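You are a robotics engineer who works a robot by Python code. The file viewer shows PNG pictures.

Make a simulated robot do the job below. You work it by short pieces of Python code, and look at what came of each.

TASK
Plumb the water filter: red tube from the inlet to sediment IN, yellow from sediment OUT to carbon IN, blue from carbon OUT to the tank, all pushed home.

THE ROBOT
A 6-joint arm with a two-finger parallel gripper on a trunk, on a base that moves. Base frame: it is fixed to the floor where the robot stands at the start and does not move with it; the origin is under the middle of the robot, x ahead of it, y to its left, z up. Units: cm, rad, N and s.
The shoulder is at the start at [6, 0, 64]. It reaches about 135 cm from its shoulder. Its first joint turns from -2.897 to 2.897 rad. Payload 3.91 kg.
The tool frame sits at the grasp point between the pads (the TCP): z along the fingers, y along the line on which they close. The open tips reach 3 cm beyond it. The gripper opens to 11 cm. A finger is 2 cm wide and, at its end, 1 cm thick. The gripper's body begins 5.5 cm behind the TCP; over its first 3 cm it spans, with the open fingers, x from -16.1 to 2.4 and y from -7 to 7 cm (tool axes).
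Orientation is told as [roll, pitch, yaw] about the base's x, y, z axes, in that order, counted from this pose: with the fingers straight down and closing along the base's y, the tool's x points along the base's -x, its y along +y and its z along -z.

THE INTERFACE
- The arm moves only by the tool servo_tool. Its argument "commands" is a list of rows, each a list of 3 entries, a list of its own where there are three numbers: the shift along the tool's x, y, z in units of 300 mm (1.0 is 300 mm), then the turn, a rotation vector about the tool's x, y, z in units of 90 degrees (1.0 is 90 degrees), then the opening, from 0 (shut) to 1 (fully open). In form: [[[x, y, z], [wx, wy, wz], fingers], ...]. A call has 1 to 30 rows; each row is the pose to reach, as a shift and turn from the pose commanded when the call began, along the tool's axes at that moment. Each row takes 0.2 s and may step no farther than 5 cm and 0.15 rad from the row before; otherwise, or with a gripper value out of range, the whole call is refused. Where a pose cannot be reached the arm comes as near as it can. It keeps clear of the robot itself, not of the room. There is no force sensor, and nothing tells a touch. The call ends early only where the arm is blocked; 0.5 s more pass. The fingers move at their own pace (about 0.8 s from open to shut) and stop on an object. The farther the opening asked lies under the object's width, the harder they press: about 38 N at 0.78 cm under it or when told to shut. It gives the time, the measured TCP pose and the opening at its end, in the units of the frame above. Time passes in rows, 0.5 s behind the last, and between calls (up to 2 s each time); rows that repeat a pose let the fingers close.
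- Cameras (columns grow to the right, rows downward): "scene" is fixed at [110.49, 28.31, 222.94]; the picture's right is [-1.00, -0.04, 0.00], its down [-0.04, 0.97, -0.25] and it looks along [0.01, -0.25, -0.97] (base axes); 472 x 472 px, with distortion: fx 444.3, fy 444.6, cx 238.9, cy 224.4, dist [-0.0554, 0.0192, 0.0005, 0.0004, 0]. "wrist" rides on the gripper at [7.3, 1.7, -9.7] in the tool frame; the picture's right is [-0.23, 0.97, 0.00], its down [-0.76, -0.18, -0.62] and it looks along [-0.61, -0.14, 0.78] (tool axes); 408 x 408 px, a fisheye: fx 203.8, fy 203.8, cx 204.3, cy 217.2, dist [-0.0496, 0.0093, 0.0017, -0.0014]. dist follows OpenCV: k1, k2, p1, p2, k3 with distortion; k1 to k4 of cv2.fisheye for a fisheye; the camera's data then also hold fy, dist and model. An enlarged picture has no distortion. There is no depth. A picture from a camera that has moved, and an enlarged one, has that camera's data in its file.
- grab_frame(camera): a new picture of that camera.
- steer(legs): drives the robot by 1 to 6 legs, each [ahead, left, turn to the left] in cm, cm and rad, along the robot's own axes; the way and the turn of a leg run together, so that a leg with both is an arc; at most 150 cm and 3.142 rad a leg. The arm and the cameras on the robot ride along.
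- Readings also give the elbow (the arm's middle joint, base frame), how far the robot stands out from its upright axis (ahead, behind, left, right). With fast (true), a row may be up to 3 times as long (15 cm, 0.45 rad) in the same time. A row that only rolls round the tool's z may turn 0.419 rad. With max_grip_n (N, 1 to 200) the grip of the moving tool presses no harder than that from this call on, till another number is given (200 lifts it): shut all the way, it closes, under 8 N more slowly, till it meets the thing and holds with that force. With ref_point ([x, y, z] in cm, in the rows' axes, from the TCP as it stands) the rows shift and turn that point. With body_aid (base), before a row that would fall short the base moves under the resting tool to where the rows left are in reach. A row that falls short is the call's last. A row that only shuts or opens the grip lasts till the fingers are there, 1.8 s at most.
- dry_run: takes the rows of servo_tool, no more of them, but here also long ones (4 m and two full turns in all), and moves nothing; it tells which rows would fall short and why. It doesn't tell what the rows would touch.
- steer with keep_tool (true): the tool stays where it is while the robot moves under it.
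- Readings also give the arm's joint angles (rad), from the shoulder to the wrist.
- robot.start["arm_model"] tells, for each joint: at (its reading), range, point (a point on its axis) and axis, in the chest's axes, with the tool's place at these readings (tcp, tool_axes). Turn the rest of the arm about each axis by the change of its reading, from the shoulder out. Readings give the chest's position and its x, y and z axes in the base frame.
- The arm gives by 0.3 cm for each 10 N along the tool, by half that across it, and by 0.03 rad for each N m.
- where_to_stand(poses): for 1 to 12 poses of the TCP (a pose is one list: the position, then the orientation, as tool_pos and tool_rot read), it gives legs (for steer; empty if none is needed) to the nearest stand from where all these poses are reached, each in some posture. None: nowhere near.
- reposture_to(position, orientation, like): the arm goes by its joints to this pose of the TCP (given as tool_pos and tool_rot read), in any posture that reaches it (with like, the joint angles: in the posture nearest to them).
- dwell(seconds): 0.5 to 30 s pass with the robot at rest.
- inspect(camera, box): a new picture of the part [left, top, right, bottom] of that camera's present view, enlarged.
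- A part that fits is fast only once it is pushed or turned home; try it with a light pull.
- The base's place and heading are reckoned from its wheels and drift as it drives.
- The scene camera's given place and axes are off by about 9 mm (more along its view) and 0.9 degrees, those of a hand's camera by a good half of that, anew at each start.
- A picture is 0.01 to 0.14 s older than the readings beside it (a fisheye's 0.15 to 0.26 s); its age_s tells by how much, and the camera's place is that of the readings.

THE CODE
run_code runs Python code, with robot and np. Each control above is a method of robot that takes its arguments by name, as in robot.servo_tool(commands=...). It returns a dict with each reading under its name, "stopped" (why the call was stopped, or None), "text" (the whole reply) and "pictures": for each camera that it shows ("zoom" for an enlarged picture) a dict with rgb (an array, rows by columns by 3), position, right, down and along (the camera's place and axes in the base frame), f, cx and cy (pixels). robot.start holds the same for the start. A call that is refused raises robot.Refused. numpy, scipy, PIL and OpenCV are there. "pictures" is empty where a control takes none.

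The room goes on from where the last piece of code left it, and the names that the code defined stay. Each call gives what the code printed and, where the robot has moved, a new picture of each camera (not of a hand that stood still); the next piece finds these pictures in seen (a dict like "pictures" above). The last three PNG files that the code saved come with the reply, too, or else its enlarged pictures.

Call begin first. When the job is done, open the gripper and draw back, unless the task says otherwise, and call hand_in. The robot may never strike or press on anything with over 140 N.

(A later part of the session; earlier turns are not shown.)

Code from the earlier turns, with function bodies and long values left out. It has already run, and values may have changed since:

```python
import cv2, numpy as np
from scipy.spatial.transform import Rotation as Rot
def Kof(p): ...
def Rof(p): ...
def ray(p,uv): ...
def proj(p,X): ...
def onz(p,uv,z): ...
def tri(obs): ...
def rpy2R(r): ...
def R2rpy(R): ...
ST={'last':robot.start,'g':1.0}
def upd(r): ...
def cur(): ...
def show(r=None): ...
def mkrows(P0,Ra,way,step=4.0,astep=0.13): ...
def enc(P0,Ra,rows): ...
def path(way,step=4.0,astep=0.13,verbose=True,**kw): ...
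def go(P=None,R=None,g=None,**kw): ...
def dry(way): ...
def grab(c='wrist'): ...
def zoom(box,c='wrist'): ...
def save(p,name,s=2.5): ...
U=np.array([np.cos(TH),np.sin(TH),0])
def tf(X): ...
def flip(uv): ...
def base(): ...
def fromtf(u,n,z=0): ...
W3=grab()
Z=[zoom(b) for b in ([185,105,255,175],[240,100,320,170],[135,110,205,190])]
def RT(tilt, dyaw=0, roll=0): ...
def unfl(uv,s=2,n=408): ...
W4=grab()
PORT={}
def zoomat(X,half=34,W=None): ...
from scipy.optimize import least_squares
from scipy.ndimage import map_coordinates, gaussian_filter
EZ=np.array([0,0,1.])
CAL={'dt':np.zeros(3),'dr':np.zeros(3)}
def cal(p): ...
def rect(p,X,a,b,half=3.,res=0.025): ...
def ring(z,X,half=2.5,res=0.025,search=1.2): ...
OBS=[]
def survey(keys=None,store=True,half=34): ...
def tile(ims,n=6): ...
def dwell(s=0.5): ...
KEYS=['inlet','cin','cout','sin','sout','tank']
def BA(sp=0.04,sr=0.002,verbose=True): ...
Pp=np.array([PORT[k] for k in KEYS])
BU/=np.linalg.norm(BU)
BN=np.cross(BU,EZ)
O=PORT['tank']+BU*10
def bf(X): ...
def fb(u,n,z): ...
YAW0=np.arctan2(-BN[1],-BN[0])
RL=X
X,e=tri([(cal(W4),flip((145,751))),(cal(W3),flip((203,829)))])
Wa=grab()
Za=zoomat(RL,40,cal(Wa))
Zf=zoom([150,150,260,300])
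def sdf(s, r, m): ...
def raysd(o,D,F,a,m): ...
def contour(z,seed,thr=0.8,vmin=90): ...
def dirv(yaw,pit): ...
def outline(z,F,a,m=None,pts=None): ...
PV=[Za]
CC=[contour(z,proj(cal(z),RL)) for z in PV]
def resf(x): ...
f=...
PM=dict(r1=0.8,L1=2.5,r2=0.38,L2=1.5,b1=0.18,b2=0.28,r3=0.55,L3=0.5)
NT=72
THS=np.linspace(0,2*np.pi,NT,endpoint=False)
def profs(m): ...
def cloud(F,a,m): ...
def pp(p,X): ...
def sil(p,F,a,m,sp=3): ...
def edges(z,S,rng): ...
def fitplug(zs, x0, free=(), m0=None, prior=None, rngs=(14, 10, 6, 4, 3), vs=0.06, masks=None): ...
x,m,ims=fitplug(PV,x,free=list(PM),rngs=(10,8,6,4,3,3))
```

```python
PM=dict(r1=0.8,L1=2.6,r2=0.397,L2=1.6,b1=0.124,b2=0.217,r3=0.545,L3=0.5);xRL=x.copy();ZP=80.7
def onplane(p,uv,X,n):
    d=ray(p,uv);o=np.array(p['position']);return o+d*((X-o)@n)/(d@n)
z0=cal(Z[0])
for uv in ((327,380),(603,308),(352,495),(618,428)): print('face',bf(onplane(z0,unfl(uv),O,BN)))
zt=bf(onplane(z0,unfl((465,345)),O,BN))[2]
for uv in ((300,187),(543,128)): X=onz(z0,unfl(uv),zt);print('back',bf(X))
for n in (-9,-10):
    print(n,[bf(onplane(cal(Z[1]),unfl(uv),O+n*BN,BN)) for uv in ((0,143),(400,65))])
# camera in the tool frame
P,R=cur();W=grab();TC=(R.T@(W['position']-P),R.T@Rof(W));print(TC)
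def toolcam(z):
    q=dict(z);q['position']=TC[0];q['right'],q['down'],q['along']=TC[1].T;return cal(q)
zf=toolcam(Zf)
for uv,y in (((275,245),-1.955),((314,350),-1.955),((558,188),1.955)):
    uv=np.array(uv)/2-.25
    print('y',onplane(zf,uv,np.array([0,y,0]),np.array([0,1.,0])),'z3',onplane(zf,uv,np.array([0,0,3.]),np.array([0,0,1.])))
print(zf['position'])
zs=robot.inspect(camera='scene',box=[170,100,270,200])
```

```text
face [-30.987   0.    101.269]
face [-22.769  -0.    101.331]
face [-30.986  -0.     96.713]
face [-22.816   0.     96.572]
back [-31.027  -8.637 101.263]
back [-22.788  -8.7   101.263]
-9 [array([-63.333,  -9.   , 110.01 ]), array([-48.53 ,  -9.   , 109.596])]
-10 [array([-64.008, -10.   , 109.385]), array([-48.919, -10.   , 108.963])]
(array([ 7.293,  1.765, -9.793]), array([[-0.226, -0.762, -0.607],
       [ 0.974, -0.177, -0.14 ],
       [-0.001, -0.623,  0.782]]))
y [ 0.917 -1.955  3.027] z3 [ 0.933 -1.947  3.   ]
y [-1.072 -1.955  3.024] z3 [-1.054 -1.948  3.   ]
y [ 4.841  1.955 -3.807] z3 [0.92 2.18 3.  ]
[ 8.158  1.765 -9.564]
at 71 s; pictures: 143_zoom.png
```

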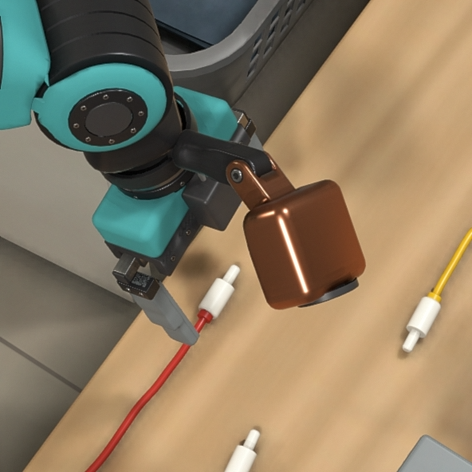

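```python
CMD={}
def sync(): CMD['P'],CMD['R']=cur()
def resid():
    P,R=cur();return bf(P)-bf(CMD['P']),np.array([BU,BN,EZ])@Rot.from_matrix(R@CMD['R'].T).as_rotvec()
def show(r=None):
    r=r or ST['last'];a,b=resid()
    print('t',r['t'],'bf',bf(r['tool_pos']).round(2),'w',r['width'],'meas-cmd',a.round(2),(b*1000).round(0),'q',r['joint angles'],'stop',r['stopped'])
def path(way,step=4.0,astep=0.13,verbose=True,**kw):
    P0,Ra=CMD['P'],CMD['R'];w2=[];Pp,Rp,gp=P0,Ra,ST['g']
    for w in way:
        Pp=Pp if w[0] is None else np.array(w[0],float);Rp=Rp if w[1] is None else w[1];gp=gp if len(w)<3 or w[2] is None else w[2];w2.append((Pp,Rp,gp))
    rows=mkrows(P0,Ra,w2,step,astep)
    while rows:
        ch,rows=rows[:30],rows[30:]
        r=upd(robot.servo_tool(commands=enc(P0,Ra,ch),**kw));ST['g']=ch[-1][2]
        P0,Ra=ch[-1][0],ch[-1][1];CMD['P'],CMD['R']=P0,Ra
        if r['stopped'] or 'short' in r['text']:
            print('STOP',r['text']);show(r);sync();raise RuntimeError('stopped')
    if verbose: show(r)
    return r
def nudge(k=1.0):
    # fold the measured error into the book-kept pose
    P,R=cur();CMD['P']=CMD['P']+k*(P-CMD['P']);CMD['R']=Rot.from_rotvec(k*Rot.from_matrix(R@CMD['R'].T).as_rotvec()).as_matrix()@CMD['R']
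TILT=0.5;GF,GU=2.65,2.46
def grasp_pose(x,tilt=TILT):
    a=dirv(x[3],0);return fb(x[0],x[1],ZP)-GF*a+GU*EZ,RT(tilt,x[3])
sync()
Pg,Rg=grasp_pose(xRL)
go(Pg+[0,0,7],Rg,0.32);go(Pg+[0,0,2.5]);dwell();show()
def plugview(x,half=40):
    return zoomat(fb(*x[:3])-0.7*dirv(x[3],x[4]),half,cal(grab()))
z=plugview(xRL);x,_,ims=fitplug([z],xRL,vs=1e-3,rngs=(14,10,6,4,3));save(ims[0],'t.png',1)
```

```text
t 74.3 bf [-65.35  20.8   90.28] w 3.57 meas-cmd [-0.11 -0.08  0.12] [-1.  0. -1.] q [-0.532, -0.01, 0.0, 1.939, 0.52, 1.038, -1.342] stop None
t 75.1 bf [-65.37  20.93  85.73] w 3.57 meas-cmd [-0.13  0.05  0.07] [-2.  0. -2.] q [-0.532, 0.014, 0.0, 1.998, 0.548, 0.967, -1.389] stop None
t 75.6 bf [-65.37  20.93  85.76] w 3.57 meas-cmd [-0.13  0.05  0.1 ] [-3.  2.  0.] q [-0.532, 0.014, 0.0, 1.998, 0.548, 0.967, -1.388] stop None
fit [-67.88   21.028  80.728   1.633  -0.001] sd [0.051 0.006 0.033 0.003 0.007] {} med 0.09 inl 0.96 [-0.  0. -0.]
at 76 s; pictures: scene, wrist, t.png
```

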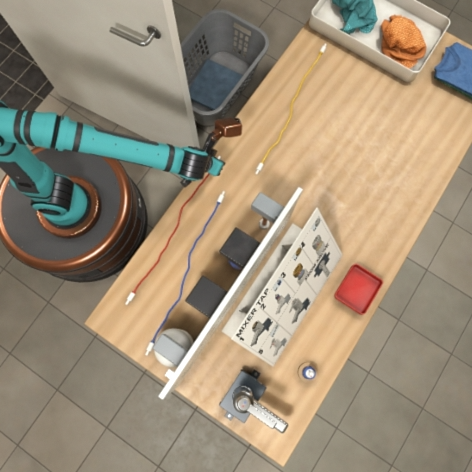

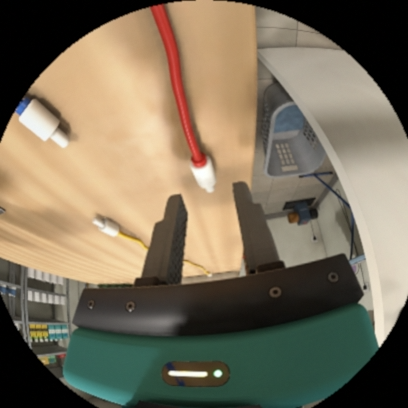

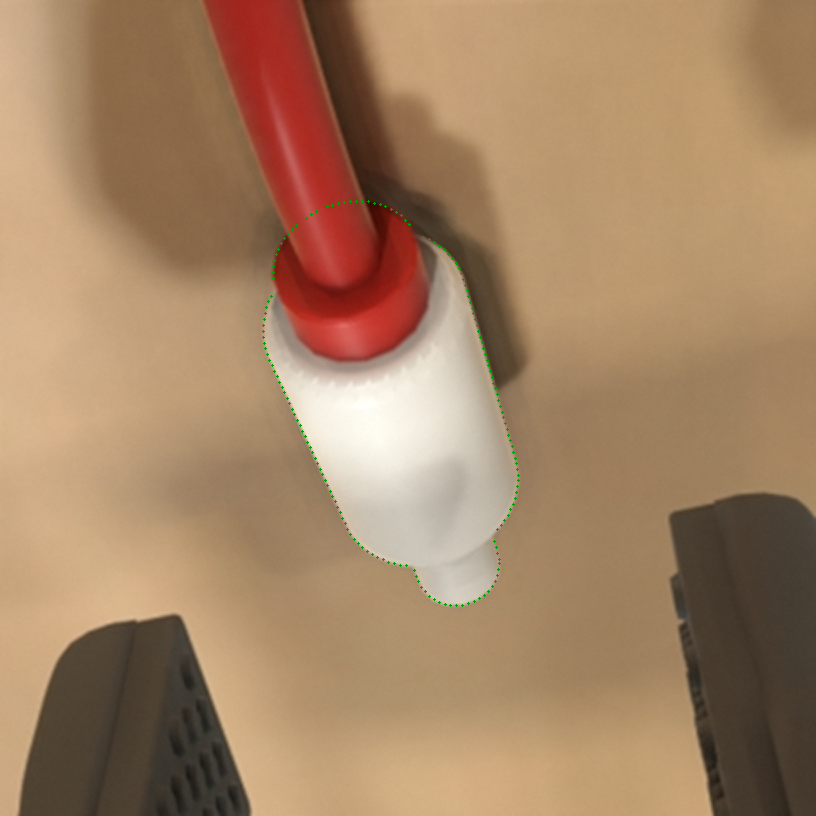

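```python
nudge(0.8)
go(Pg,step=1.5);dwell();show()
go(g=0.0);dwell();show()
zh0=zoom([165,150,255,240])
go(Pg+[0,0,5],step=1.5);dwell();show()
zh1=zoom([165,150,255,240])
save(np.hstack([zh0['rgb'],zh1['rgb']]),'t.png',2)
```

```text
t 76.3 bf [-65.18  20.74  83.17] w 3.57 meas-cmd [ 0.06 -0.14  0.01] [-1.  0.  0.] q [-0.529, 0.031, 0.0, 2.03, 0.567, 0.927, -1.424] stop None
t 76.8 bf [-65.18  20.74  83.21] w 3.57 meas-cmd [ 0.06 -0.14  0.05] [-1.  0.  0.] q [-0.529, 0.031, 0.0, 2.03, 0.565, 0.927, -1.422] stop None
t 77.4 bf [-65.2   20.74  83.18] w 1.37 meas-cmd [ 0.04 -0.14  0.02] [-2.  1. -3.] q [-0.531, 0.031, 0.0, 2.03, 0.565, 0.927, -1.421] stop None
t 77.9 bf [-65.2   20.74  83.18] w 1.37 meas-cmd [ 0.04 -0.14  0.02] [-2.  1. -3.] q [-0.531, 0.031, 0.0, 2.03, 0.565, 0.927, -1.421] stop None
t 79.2 bf [-65.26  20.8   88.17] w 1.37 meas-cmd [-0.02 -0.08  0.01] [-1.  3. -3.] q [-0.529, 0.0, 0.0, 1.967, 0.531, 1.009, -1.363] stop None
t 79.7 bf [-65.27  20.79  88.17] w 1.37 meas-cmd [-0.02 -0.09  0.01] [-2.  3. -5.] q [-0.529, 0.0, 0.0, 1.967, 0.531, 1.009, -1.363] stop None
at 80 s; pictures: scene, wrist, t.png
```

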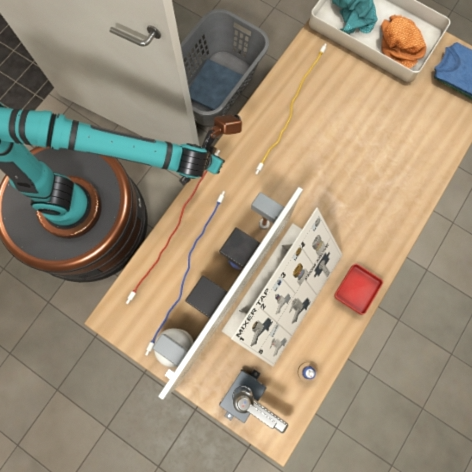

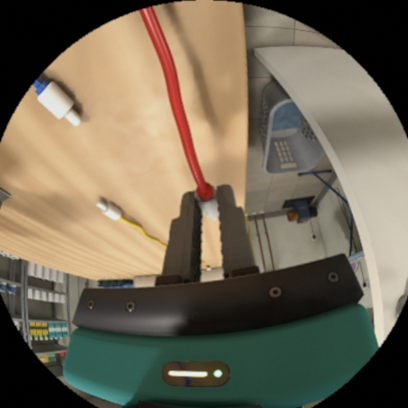

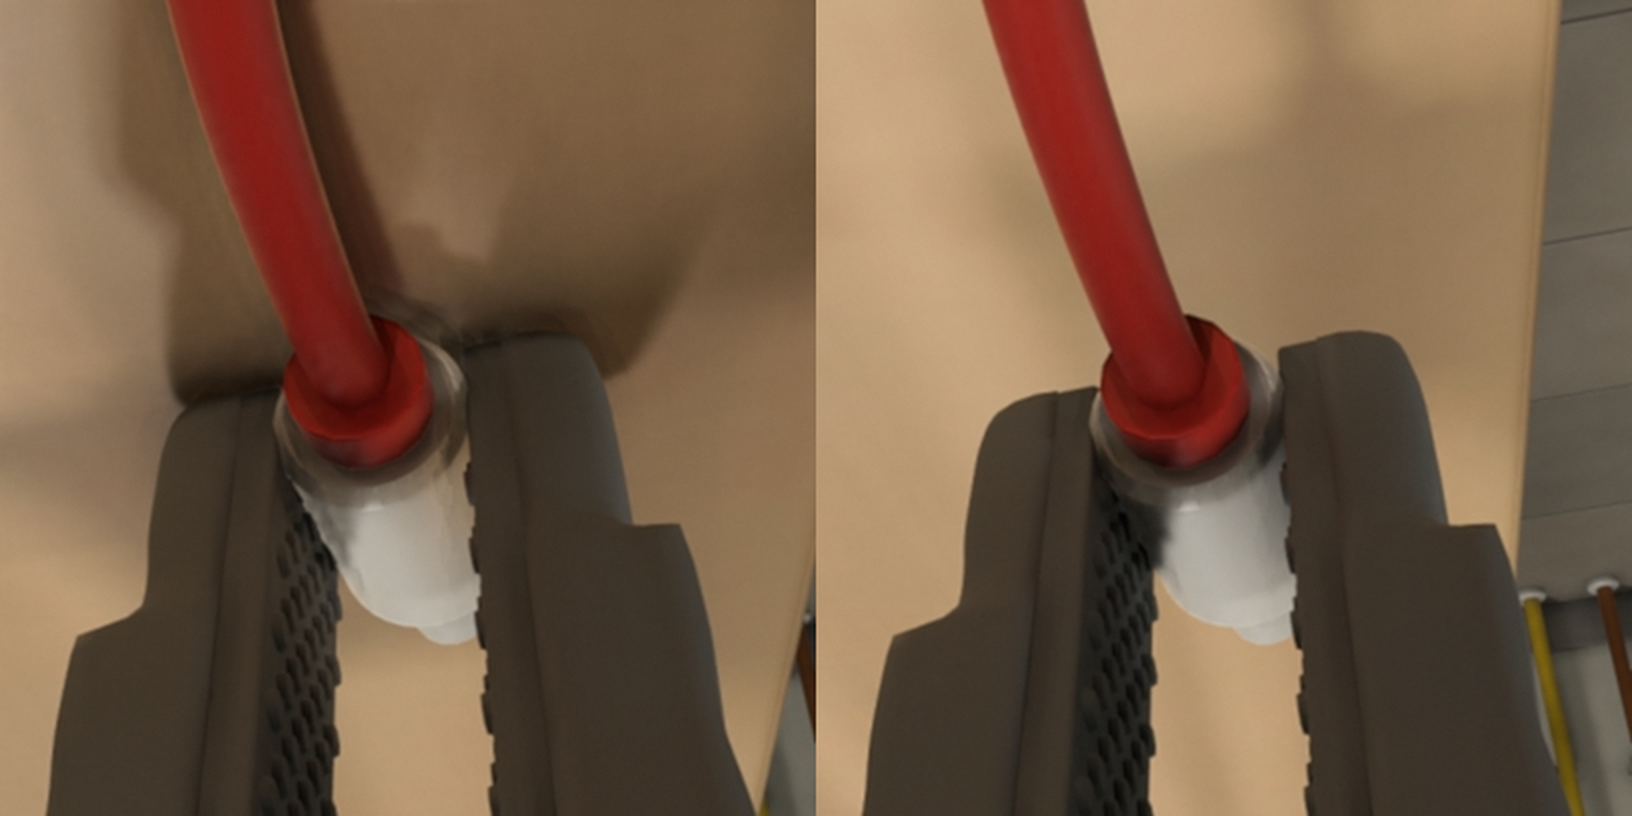

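```python
TC=(np.array([7.3,1.7,-9.7]),TC[1])
u_,_,v_=np.linalg.svd(TC[1]);TC=(TC[0],u_@v_)
def atpose(z,P,R):
    q=dict(z);q['position']=P+R@TC[0];q['right'],q['down'],q['along']=(R@TC[1]).T;return q
HB=[165,150,255,240]
# finger outlines in the HB picture (408 px)
FL=np.array([(40,816),(75,630),(140,600),(160,410),(283,382),(278,440),(300,510),(345,575),(345,816)])/2
FR=np.array([(462,345),(560,322),(610,360),(640,520),(690,520),(770,816),(485,816),(470,600),(460,480)])/2
FM=cv2.dilate(cv2.fillPoly(np.zeros((408,408),np.uint8),[FL.astype(np.int32),FR.astype(np.int32)],1),np.ones((3,3)))
def notfinger(uv):
    i=np.clip(np.round(uv).astype(int),0,407);return FM[i[:,1],i[:,0]]==0
def inhand(z=None,x0=None,tilt=TILT):
    z=z or zoom(HB);q=atpose(z,fb(0,0,0),RT(tilt,0));x0=np.array([0,-GF,-GU,0,0.]) if x0 is None else x0
    x,_,ims=fitplug([q],x0,vs=1e-3,rngs=(10,7,5,4,3),masks=[lambda S:notfinger(S[:,3:5])],prior=lambda x:np.array([(x[1]-x0[1])/0.1,(x[3])/0.01,(x[4]-x0[4])/0.05]))
    return x,ims[0]
h0,i0=inhand(zh0);h1,i1=inhand(zh1)
def insert_pose(k,h,gap):
    # gap: distance of the sleeve's front face from the port's face (1.6 = stem tip at the mouth)
    Rc=RT(TILT,0);a=dirv(h[3],h[4]);ax=np.cross(a,-BN);Q=Rot.from_rotvec(ax).as_matrix()
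    return PORT[k]+gap*BN-Q@(fb(*h[:3])-fb(0,0,0)),Q@Rc
Pi,Ri=insert_pose('inlet',h1,5.6)
path([(fb(-62,18,96),RT(TILT,1.1)),(fb(-58.5,13,100.8),RT(TILT,0.2)),(Pi,Ri)],step=2.5,astep=0.1);dwell();show()
h2,i2=inhand()
save(np.hstack([i0,i2]),'t.png',1)
```

```text
fit [-0.077 -2.653 -2.396  0.005  0.018] sd [0.02  0.083 0.041 0.006 0.008] {} med 0.17 inl 1.00 [-0.  0.  0.]
fit [-0.075 -2.651 -2.394  0.003  0.019] sd [0.021 0.09  0.045 0.006 0.008] {} med 0.16 inl 0.82 [-0.  0.  0.]
t 83.9 bf [-58.03   8.32 100.65] w 1.37 meas-cmd [-0.09  0.12 -0.07] [ 3. -0.  1.] q [-0.546, 0.012, 0.0, 1.716, -0.288, 1.004, 0.642] stop None
t 84.5 bf [-58.04   8.31 100.62] w 1.37 meas-cmd [-0.1   0.11 -0.1 ] [ 3. -0.  1.] q [-0.546, 0.012, 0.0, 1.716, -0.288, 1.004, 0.641] stop None
fit [-0.077 -2.646 -2.4    0.004  0.02 ] sd [0.02  0.084 0.042 0.006 0.008] {} med 0.14 inl 0.94 [ 0. -0.  0.]
at 85 s; pictures: scene, wrist, t.png
```

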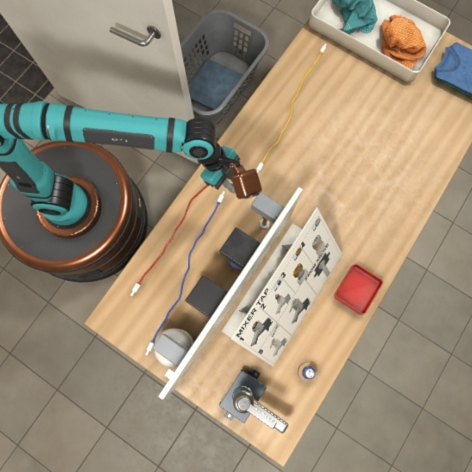

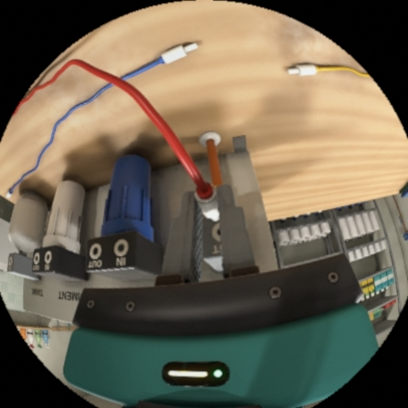

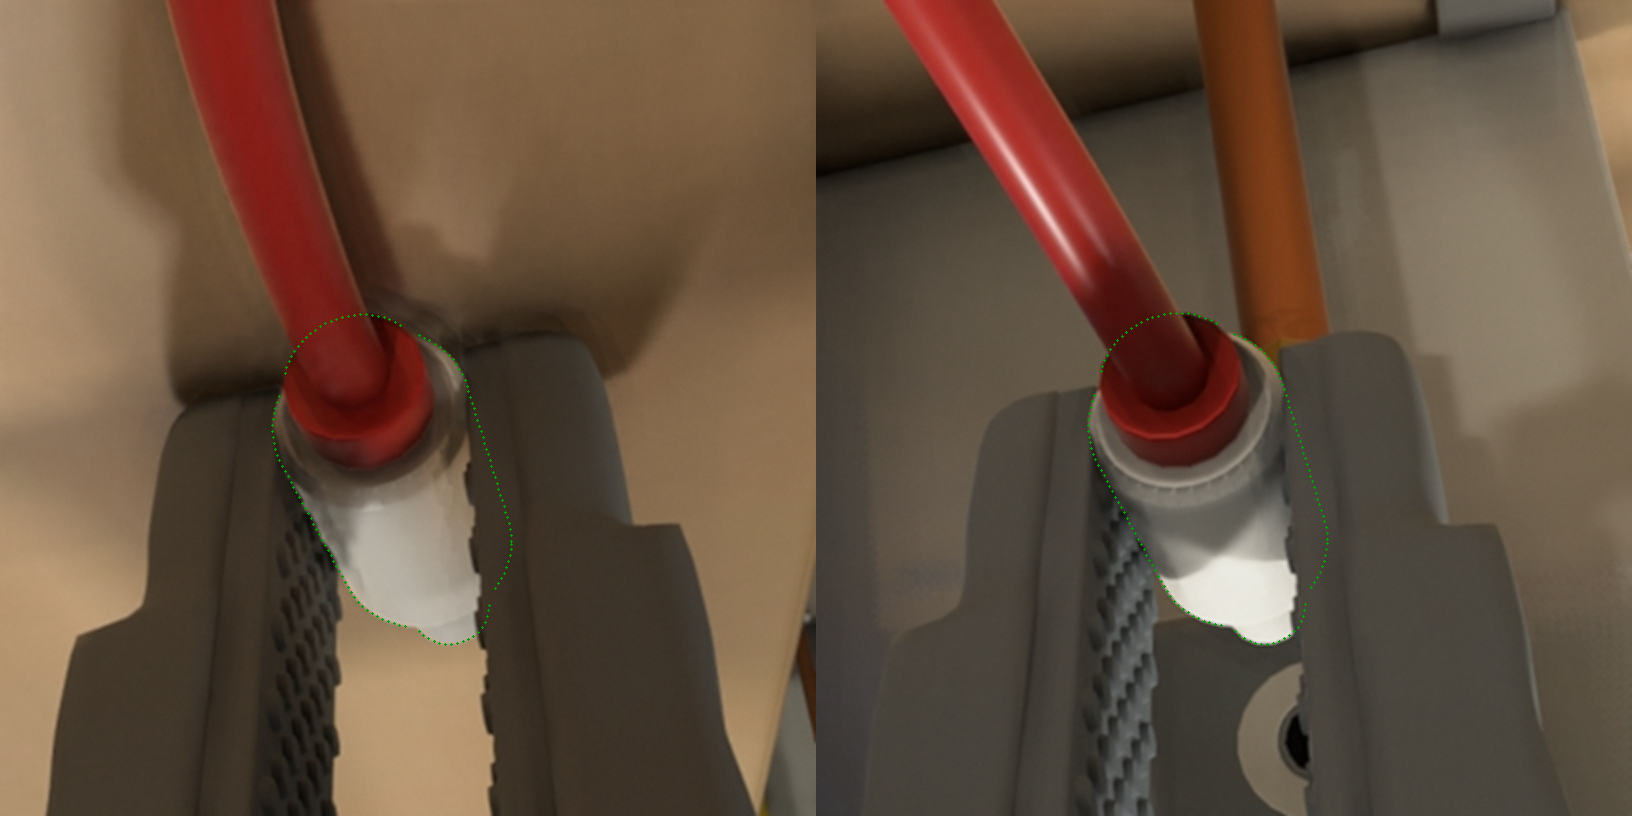

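```python
for k in KEYS:
    rs=[]
    for o in OBS:
        if o['k']==k and abs((o['P']-PORT[k])[2])<14: rs.append(o['rad']*np.linalg.norm(PORT[k]-o['P']-o['R']@CAL['dt'])/np.linalg.norm(o['Xr']-o['P']))
    print(k,np.round(rs,3))
RR0=1.055
def arcfit(z,k,h,P,R,rad=None):
    p=cal(atpose(z,P,R));ph=cal(atpose(z,fb(0,0,0),RT(TILT,0)));pb=cal(atpose(zh0,P,R))
    hull=[cv2.convexHull(pp(ph,c).astype(np.float32)) for c in cloud(fb(*h[:3]),dirv(h[3],h[4]),PM)]
    th=np.linspace(0,2*np.pi,120,endpoint=False);e=np.outer(np.cos(th),BU)+np.outer(np.sin(th),EZ);c=np.zeros(2);rad=rad or RR0
    for rg in (12,7,4,3):
        X=PORT[k]+c[0]*BU+c[1]*EZ+rad*e;q=pp(p,X);t=np.roll(q,-1,0)-np.roll(q,1,0);n=np.c_[t[:,1],-t[:,0]];n/=np.linalg.norm(n,axis=1)[:,None];n*=np.sign(((q-q.mean(0))*n).sum(1))[:,None]
        qb=pp(pb,X);ok=notfinger(qb)&notfinger(qb+[5,0])&notfinger(qb-[3,0])&(q.min(1)>3)&(q.max(1)<404)
        ok&=np.array([all(cv2.pointPolygonTest(H,(float(a),float(b)),True)<-5 for H in hull) for a,b in q])
        S=np.c_[np.zeros((len(q),3)),q,n][ok];E,dm=edges(z,S,rg)
        f=least_squares(lambda c:((pp(p,PORT[k]+c[0]*BU+c[1]*EZ+rad*e[ok])-E)*n[ok]).sum(1),c,loss='cauchy',f_scale=max(.5,rg/5));c=f.x
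    im=cv2.resize(z['rgb'],None,fx=2,fy=2,interpolation=cv2.INTER_CUBIC)
    for a in pp(p,PORT[k]+c[0]*BU+c[1]*EZ+rad*e): cv2.circle(im,tuple(int(round(t)) for t in a*2+.5),1,(255,0,255),-1)
    print('arc',c,'n',ok.sum(),'med %.2f'%np.median(abs(f.fun)))
    return c,im
HB2=[175,180,250,255]
def check(k,h):
    # offset of the stem's tip from the port's axis, by the picture
    P,R=CMD['P'].copy(),CMD['R'];P+=BN*resid()[0][1];z=zoom(HB2);c,im=arcfit(z,k,h,P,R)
    tip=P+R@RT(TILT,0).T@(fb(*h[:3])-fb(0,0,0)+1.6*dirv(h[3],h[4]));d=bf(tip)-bf(PORT[k])-[c[0],0,c[1]]
    print('tip-port',d);return d,im
d,i0=check('inlet',h2)
Pi,Ri=insert_pose('inlet',h2,3.2);corr=np.zeros(3)
go(Pi,Ri,step=1);dwell();show()
d,i1=check('inlet',h2)
save(np.hstack([i0,i1]),'t.png',1)
```

```text
inlet [1.056 1.047 1.05  1.05 ]
cin [1.055 1.06  1.057 1.049 1.052 1.045]
cout [1.056 1.058 1.053 1.047 1.054 1.05 ]
sin [1.061 1.047 1.05  1.055 1.06  1.064]
sout [1.062 1.071 1.047 1.046 1.052 1.057 1.064 1.07 ]
tank [1.061 1.068 1.049 1.05  1.055 1.066]
arc [-0.02  -0.064] n 41 med 0.13
tip-port [0.016 4.112 0.06 ]
t 85.5 bf [-57.81   5.82 100.71] w 1.37 meas-cmd [ 0.12  0.03 -0.02] [ 3. -0.  4.] q [-0.525, 0.047, 0.0, 1.677, -0.276, 1.002, 0.616] stop None
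t 86.0 bf [-57.82   5.83 100.67] w 1.37 meas-cmd [ 0.11  0.04 -0.06] [ 6. -1.  3.] q [-0.525, 0.047, 0.0, 1.679, -0.278, 1.0, 0.616] stop None
arc [-0.088  0.011] n 36 med 0.14
tip-port [ 0.088  1.636 -0.011]
at 86 s; pictures: scene, wrist, t.png
```

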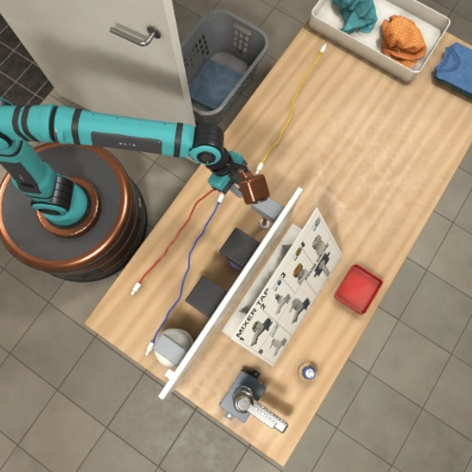

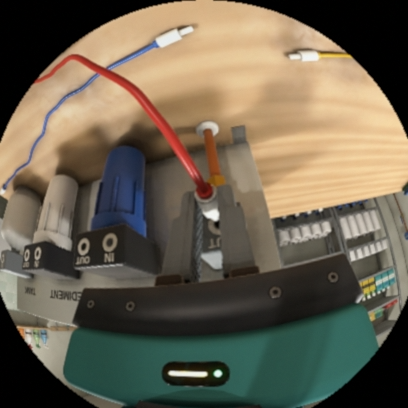

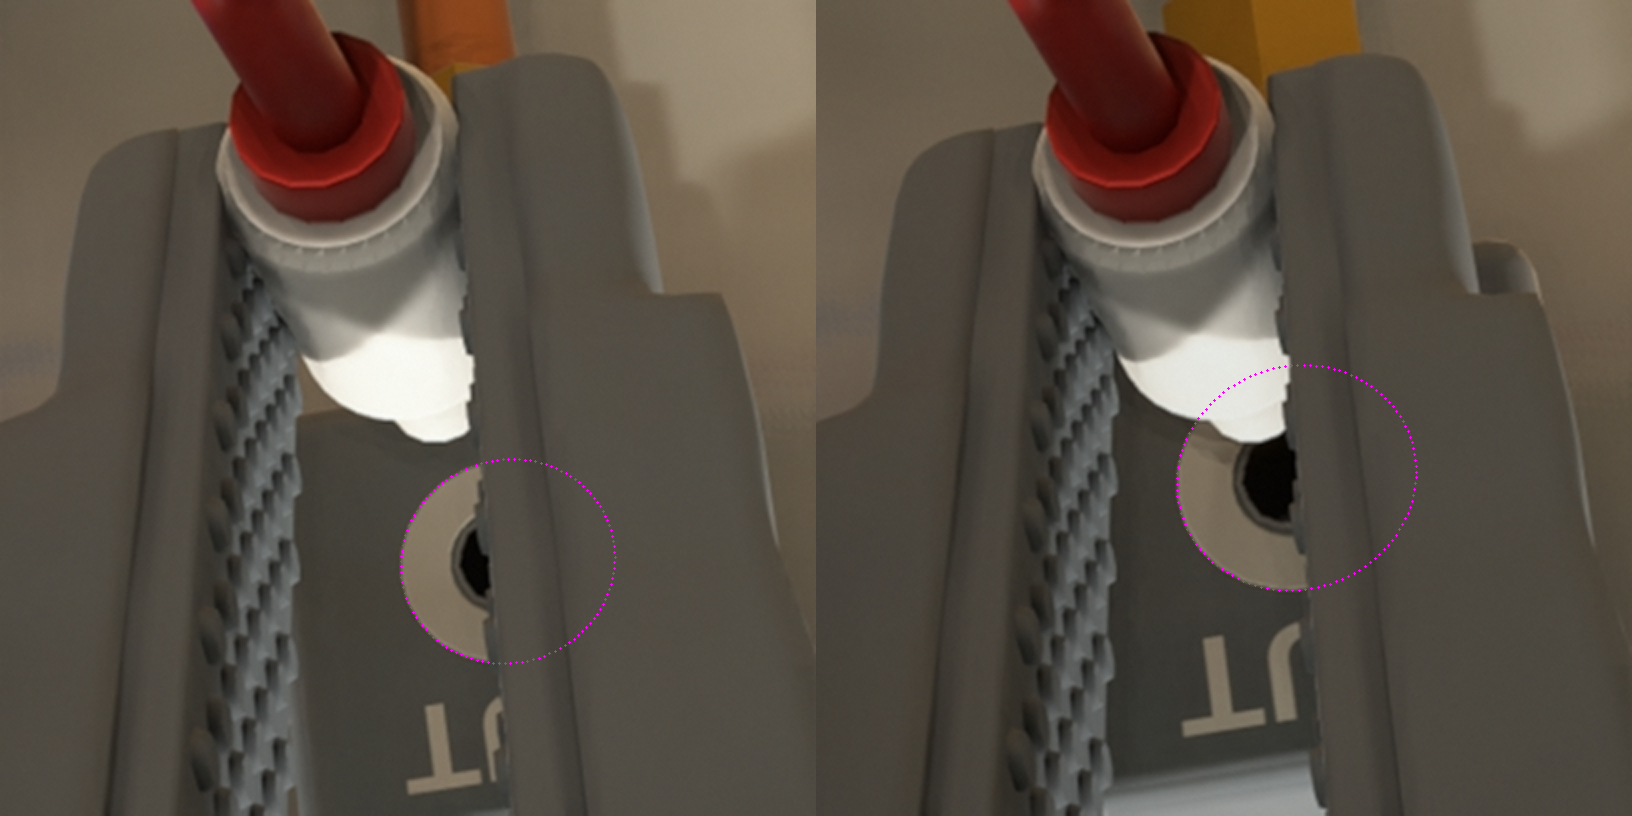

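```python
corr=-0.6*(d[0]*BU+d[2]*EZ)
def at(k,h,gap,step=0.4):
    P,R=insert_pose(k,h,gap);go(P+corr,R,step=step,verbose=False);dwell();print('gap cmd',gap,end=' ');show()
at('inlet',h2,2.0);d,i0=check('inlet',h2)
corr=corr-0.5*(d[0]*BU+d[2]*EZ)
at('inlet',h2,1.3)
at('inlet',h2,0.8);d,i1=check('inlet',h2)
save(np.hstack([i0,i1]),'t.png',1)
```

```text
gap cmd 2.0 t 87.7 bf [-58.02   4.56 100.8 ] w 1.37 meas-cmd [-0.03 -0.03  0.07] [ 5. -2.  3.] q [-0.517, 0.066, 0.0, 1.655, -0.272, 1.002, 0.606] stop None
arc [-0.057 -0.077] n 34 med 0.12
tip-port [0.004 0.372 0.083]
gap cmd 1.3 t 88.9 bf [-58.02   3.95 100.69] w 1.37 meas-cmd [-0.03  0.06 -0.  ] [ 5. -2.  3.] q [-0.511, 0.077, 0.0, 1.646, -0.271, 1.0, 0.599] stop None
gap cmd 0.8 t 90.4 bf [-57.93   3.35 100.67] w 1.37 meas-cmd [ 0.06 -0.04 -0.02] [0. 1. 2.] q [-0.508, 0.086, 0.0, 1.634, -0.267, 1.007, 0.595] stop None
arc [-0.076  0.009] n 22 med 0.10
tip-port [ 0.021 -0.84  -0.044]
at 90 s; pictures: scene, wrist, t.png
```

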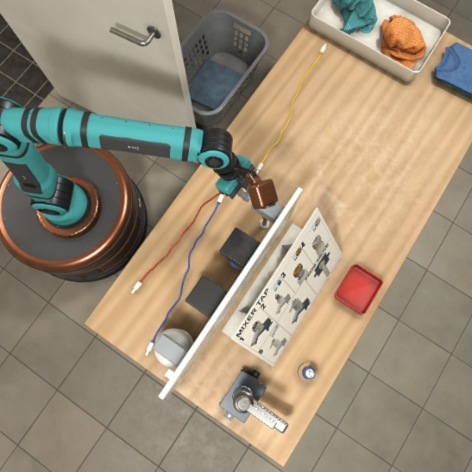

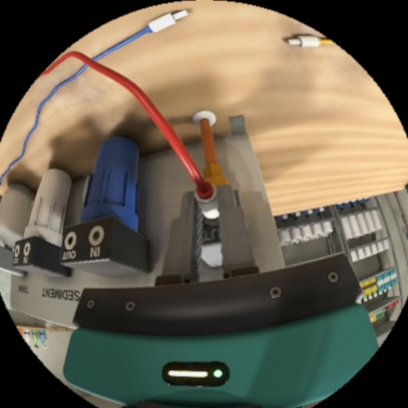

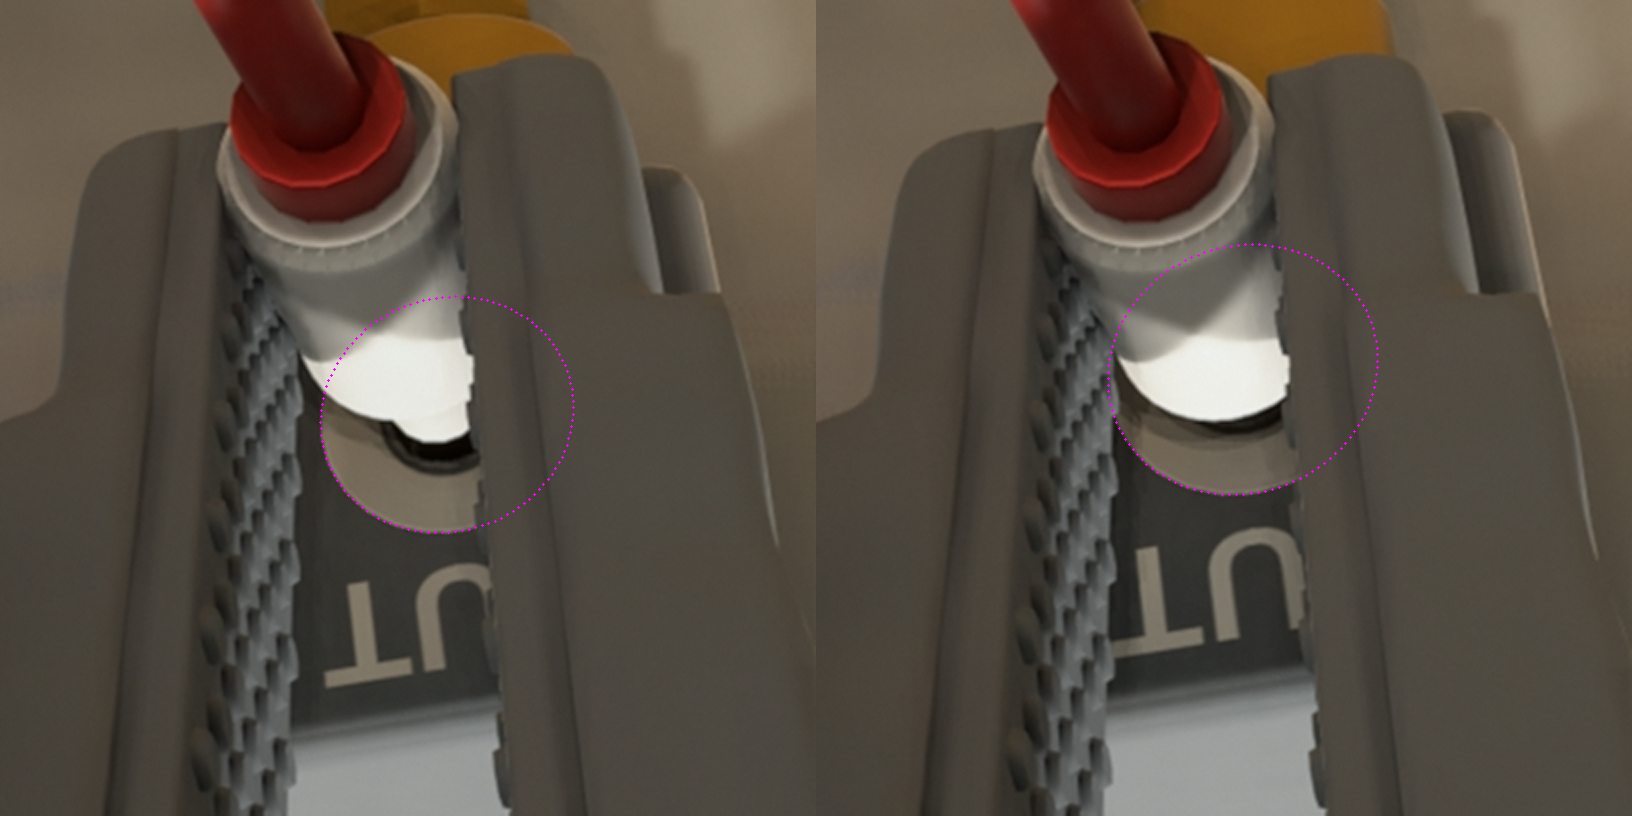

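```python
ims=[]
for g in (0.4,0.1,-0.2):
    at('inlet',h2,g,0.2);d,i=check('inlet',h2);ims.append(i)
h3,i=inhand()
save(np.hstack(ims),'t.png',0.8)
```

```text
gap cmd 0.4 t 91.6 bf [-57.97   3.07 100.68] w 1.37 meas-cmd [ 0.03  0.08 -0.01] [ 0.  3. -0.] q [-0.506, 0.091, 0.0, 1.627, -0.265, 1.011, 0.593] stop None
arc [-0.075  0.01 ] n 20 med 0.16
tip-port [ 0.02  -1.12  -0.044]
gap cmd 0.1 t 92.7 bf [-57.82   2.93 100.78] w 1.37 meas-cmd [0.17 0.24 0.09] [-5.  2.  1.] q [-0.504, 0.094, 0.0, 1.621, -0.262, 1.016, 0.586] stop None
arc [-0.073  0.01 ] n 20 med 0.16
tip-port [ 0.018 -1.264 -0.045]
gap cmd -0.2 t 94.3 bf [-57.96   2.57 100.81] w 1.36 meas-cmd [0.03 0.18 0.12] [-5.  2.  1.] q [-0.501, 0.099, 0.0, 1.614, -0.26, 1.016, 0.583] stop None
arc [-0.067 -0.005] n 17 med 0.20
tip-port [ 0.012 -1.622 -0.03 ]
fit [ 0.045 -2.652 -2.593 -0.    -0.045] sd [0.024 0.095 0.048 0.008 0.013] {} med 0.94 inl 0.62 [-0.  0.  0.]
at 94 s; pictures: scene, wrist, t.png
```

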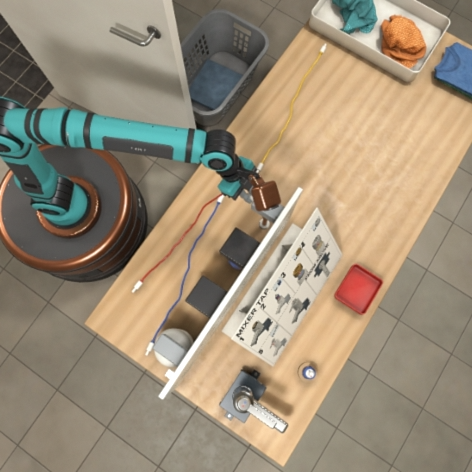

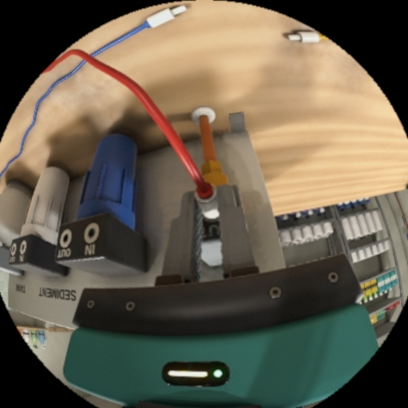

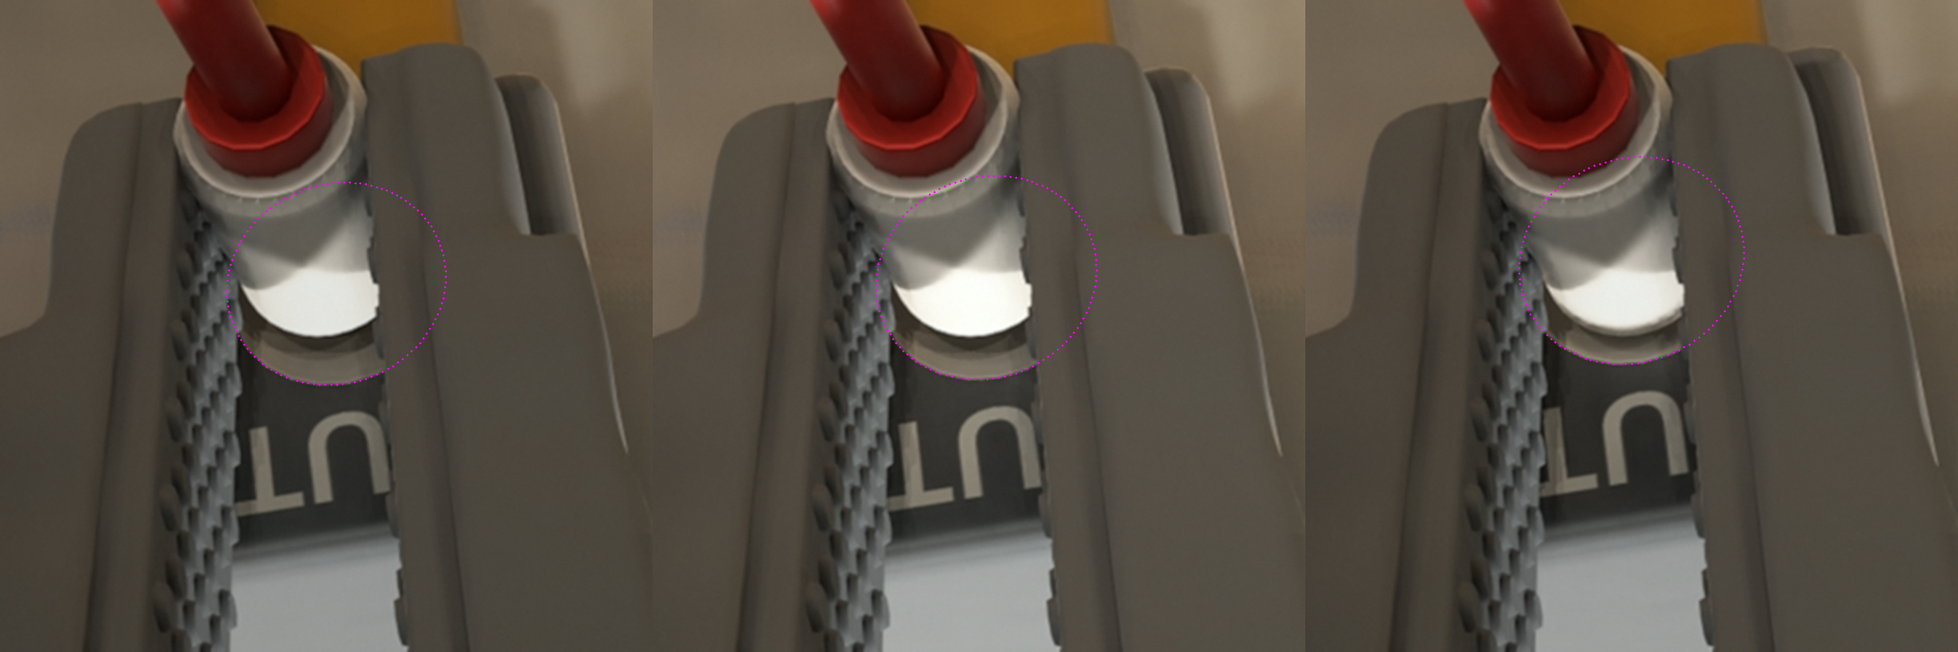

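```python
ims=[]
for g in (-0.45,0.25,0.0):
    at('inlet',h2,g,0.2);d,i=check('inlet',h2);ims.append(i)
save(np.hstack(ims),'t.png',0.8)
```

```text
gap cmd -0.45 t 95.4 bf [-58.04   2.42 100.76] w 1.36 meas-cmd [-0.05  0.28  0.07] [-9.  1.  4.] q [-0.499, 0.103, 0.0, 1.611, -0.255, 1.018, 0.578] stop None
arc [-0.071  0.006] n 13 med 0.16
tip-port [ 0.016 -1.774 -0.041]
gap cmd 0.25 t 96.8 bf [-58.03   2.48 100.62] w 1.36 meas-cmd [-0.04 -0.36 -0.07] [12. -2.  2.] q [-0.503, 0.093, 0.0, 1.627, -0.269, 0.993, 0.59] stop None
arc [-0.072  0.013] n 16 med 0.19
tip-port [ 0.017 -1.707 -0.048]
gap cmd 0.0 t 97.8 bf [-58.04   2.47 100.63] w 1.36 meas-cmd [-0.05 -0.12 -0.06] [8. 1. 3.] q [-0.503, 0.094, 0.0, 1.623, -0.267, 0.998, 0.588] stop None
arc [-0.071  0.011] n 15 med 0.16
tip-port [ 0.016 -1.716 -0.046]
at 98 s; pictures: scene, wrist, t.png
```

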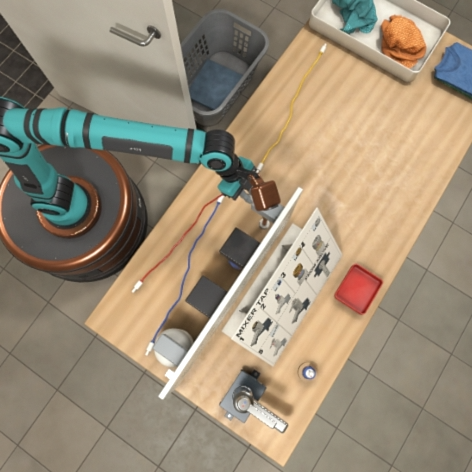

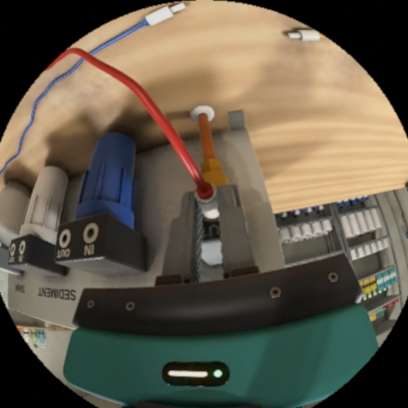

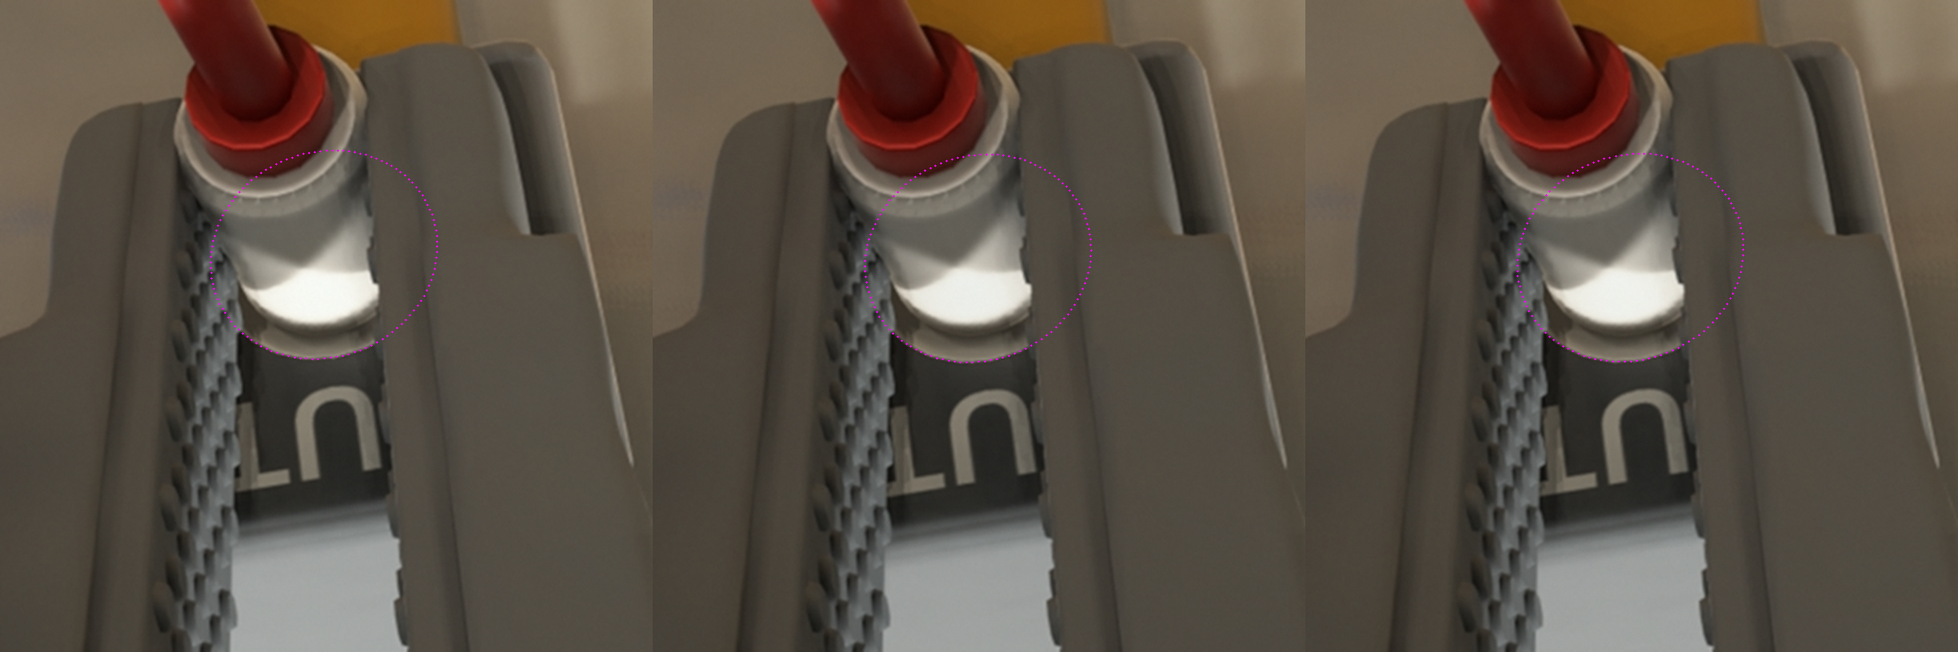

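```python
def release(k,h,neutral=-0.12,g=0.27):
    at(k,h,neutral,0.2);go(g=g);dwell()
    P,R=CMD['P'],CMD['R'];path([(P+[0,0,2.5]+0.7*BN,R),(P+[0,0,7]+5*BN,R)],step=1.5)
release('inlet',h2)
go(fb(-40,20,110),RT(0.3),1.0);dwell()
W=grab();save(W['rgb'][::-1,::-1].copy(),'w1.png')
z=zoomat(PORT['inlet']+BN,34,cal(W));save(z['rgb'][::-1,::-1].copy(),'z.png',2)
```

```text
gap cmd -0.12 t 98.6 bf [-58.04   2.47 100.65] w 1.36 meas-cmd [-0.05 -0.   -0.04] [3. 2. 2.] q [-0.503, 0.098, 0.0, 1.62, -0.265, 1.005, 0.586] stop None
t 99.2 bf [-58.05   2.45 100.77] w 2.96 meas-cmd [-0.06 -0.02  0.08] [2. 2. 2.] q [-0.503, 0.098, 0.0, 1.618, -0.265, 1.007, 0.586] stop None
t 101.7 bf [-58.02   7.45 107.69] w 2.96 meas-cmd [-0.03 -0.02 -0.  ] [3. 2. 2.] q [-0.541, 0.024, 0.0, 1.578, -0.265, 1.127, 0.595] stop None
t 103.4 bf [-39.96  20.02 109.98] w 10.95 meas-cmd [ 0.04  0.02 -0.02] [-1. -2.  3.] q [-0.295, -0.232, 0.0, 1.761, -0.084, 1.321, 0.29] stop None
at 104 s; pictures: scene, wrist, w1.png, z.png
```

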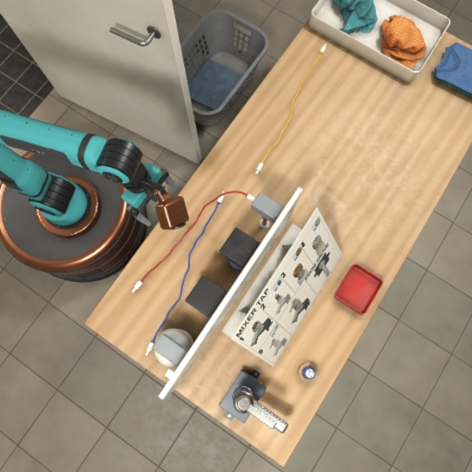

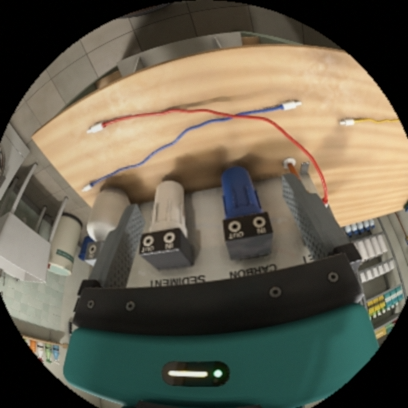

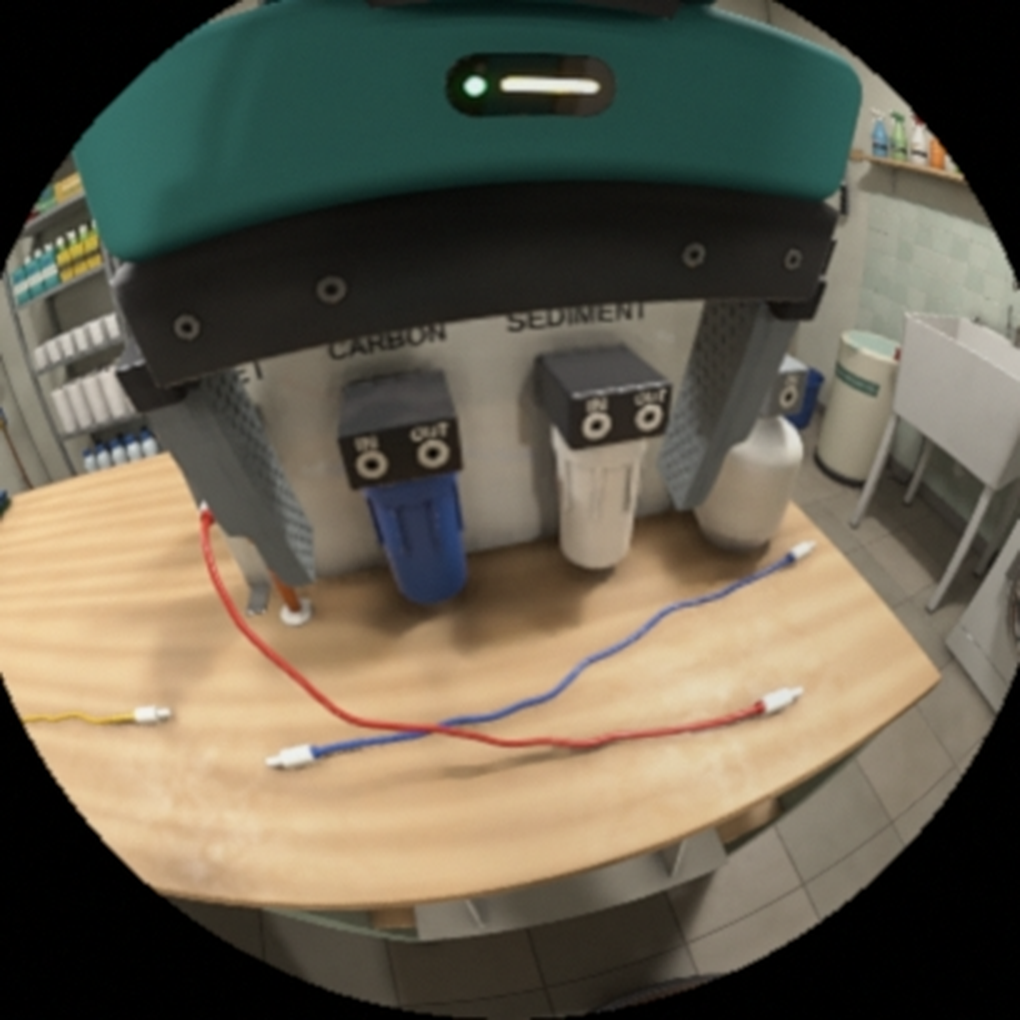

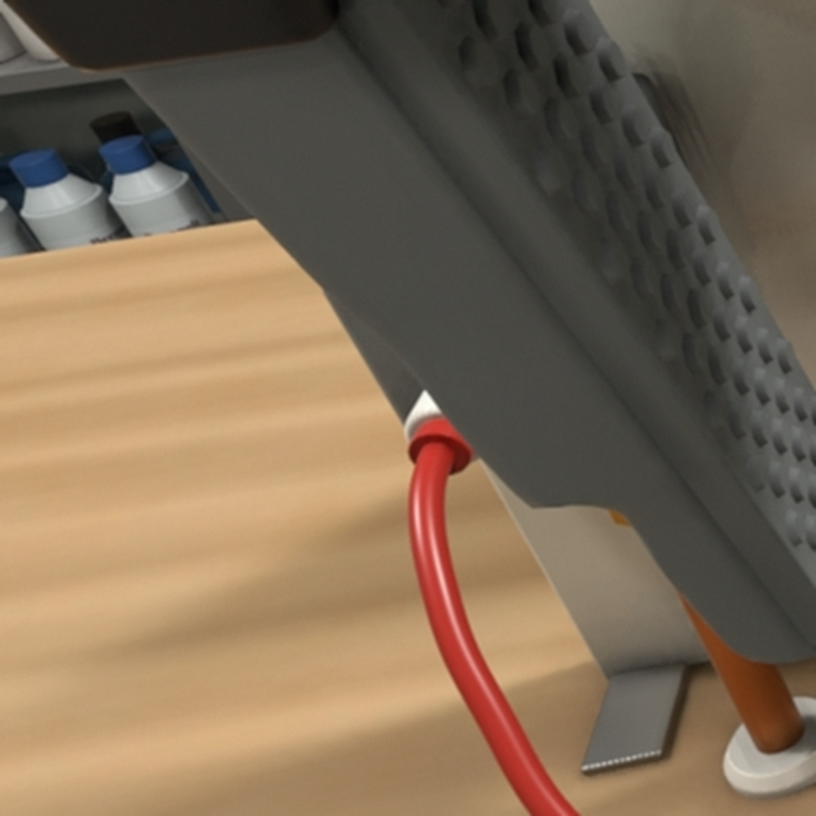

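```python
def guess(W,uv_rear,uv_tip,z=None):
    z=z or ZP;A=bf(onz(cal(W),uv_rear,z));B=bf(onz(cal(W),uv_tip,z));d=(B-A)/np.linalg.norm(B-A);F=(A+B)/2+0.75*d
    print('len',np.linalg.norm(B-A));return np.array([F[0],F[1],z,np.arctan2(-d[0],-d[1]),0])
def refit(x,rngs=(25,18,12,8,5,3,3),half=40,zp=0.15):
    z=plugview(x,half);x2,_,ims=fitplug([z],x,vs=1e-3,rngs=rngs,prior=lambda y:np.array([(y[2]-ZP)/zp,y[4]/0.1]));return x2,ims[0]
x=guess(W,flip((758,708)),flip((801,691)));print(x)
Pg,Rg=grasp_pose(x)
path([(fb(-25,20,102),RT(TILT,x[3]/2),0.32),(Pg+[0,0,9],Rg)]);dwell()
x,i0=refit(x);save(i0,'t.png',1)
```

```text
len 4.564030694467401
[-17.33   18.095  80.7    -1.647   0.   ]
t 107.9 bf [-20.11  17.86  92.05] w 3.55 meas-cmd [-0.14 -0.03 -0.11] [-1.  1.  1.] q [-0.063, -0.089, 0.0, 1.986, -0.511, 1.344, 1.841] stop None
fit [-17.352  17.928  80.653  -1.638   0.   ] sd [0.069 0.014 0.074 0.005 0.014] {} med 0.13 inl 1.00 [-0.  0. -0.]
at 108 s; pictures: scene, wrist, t.png
```

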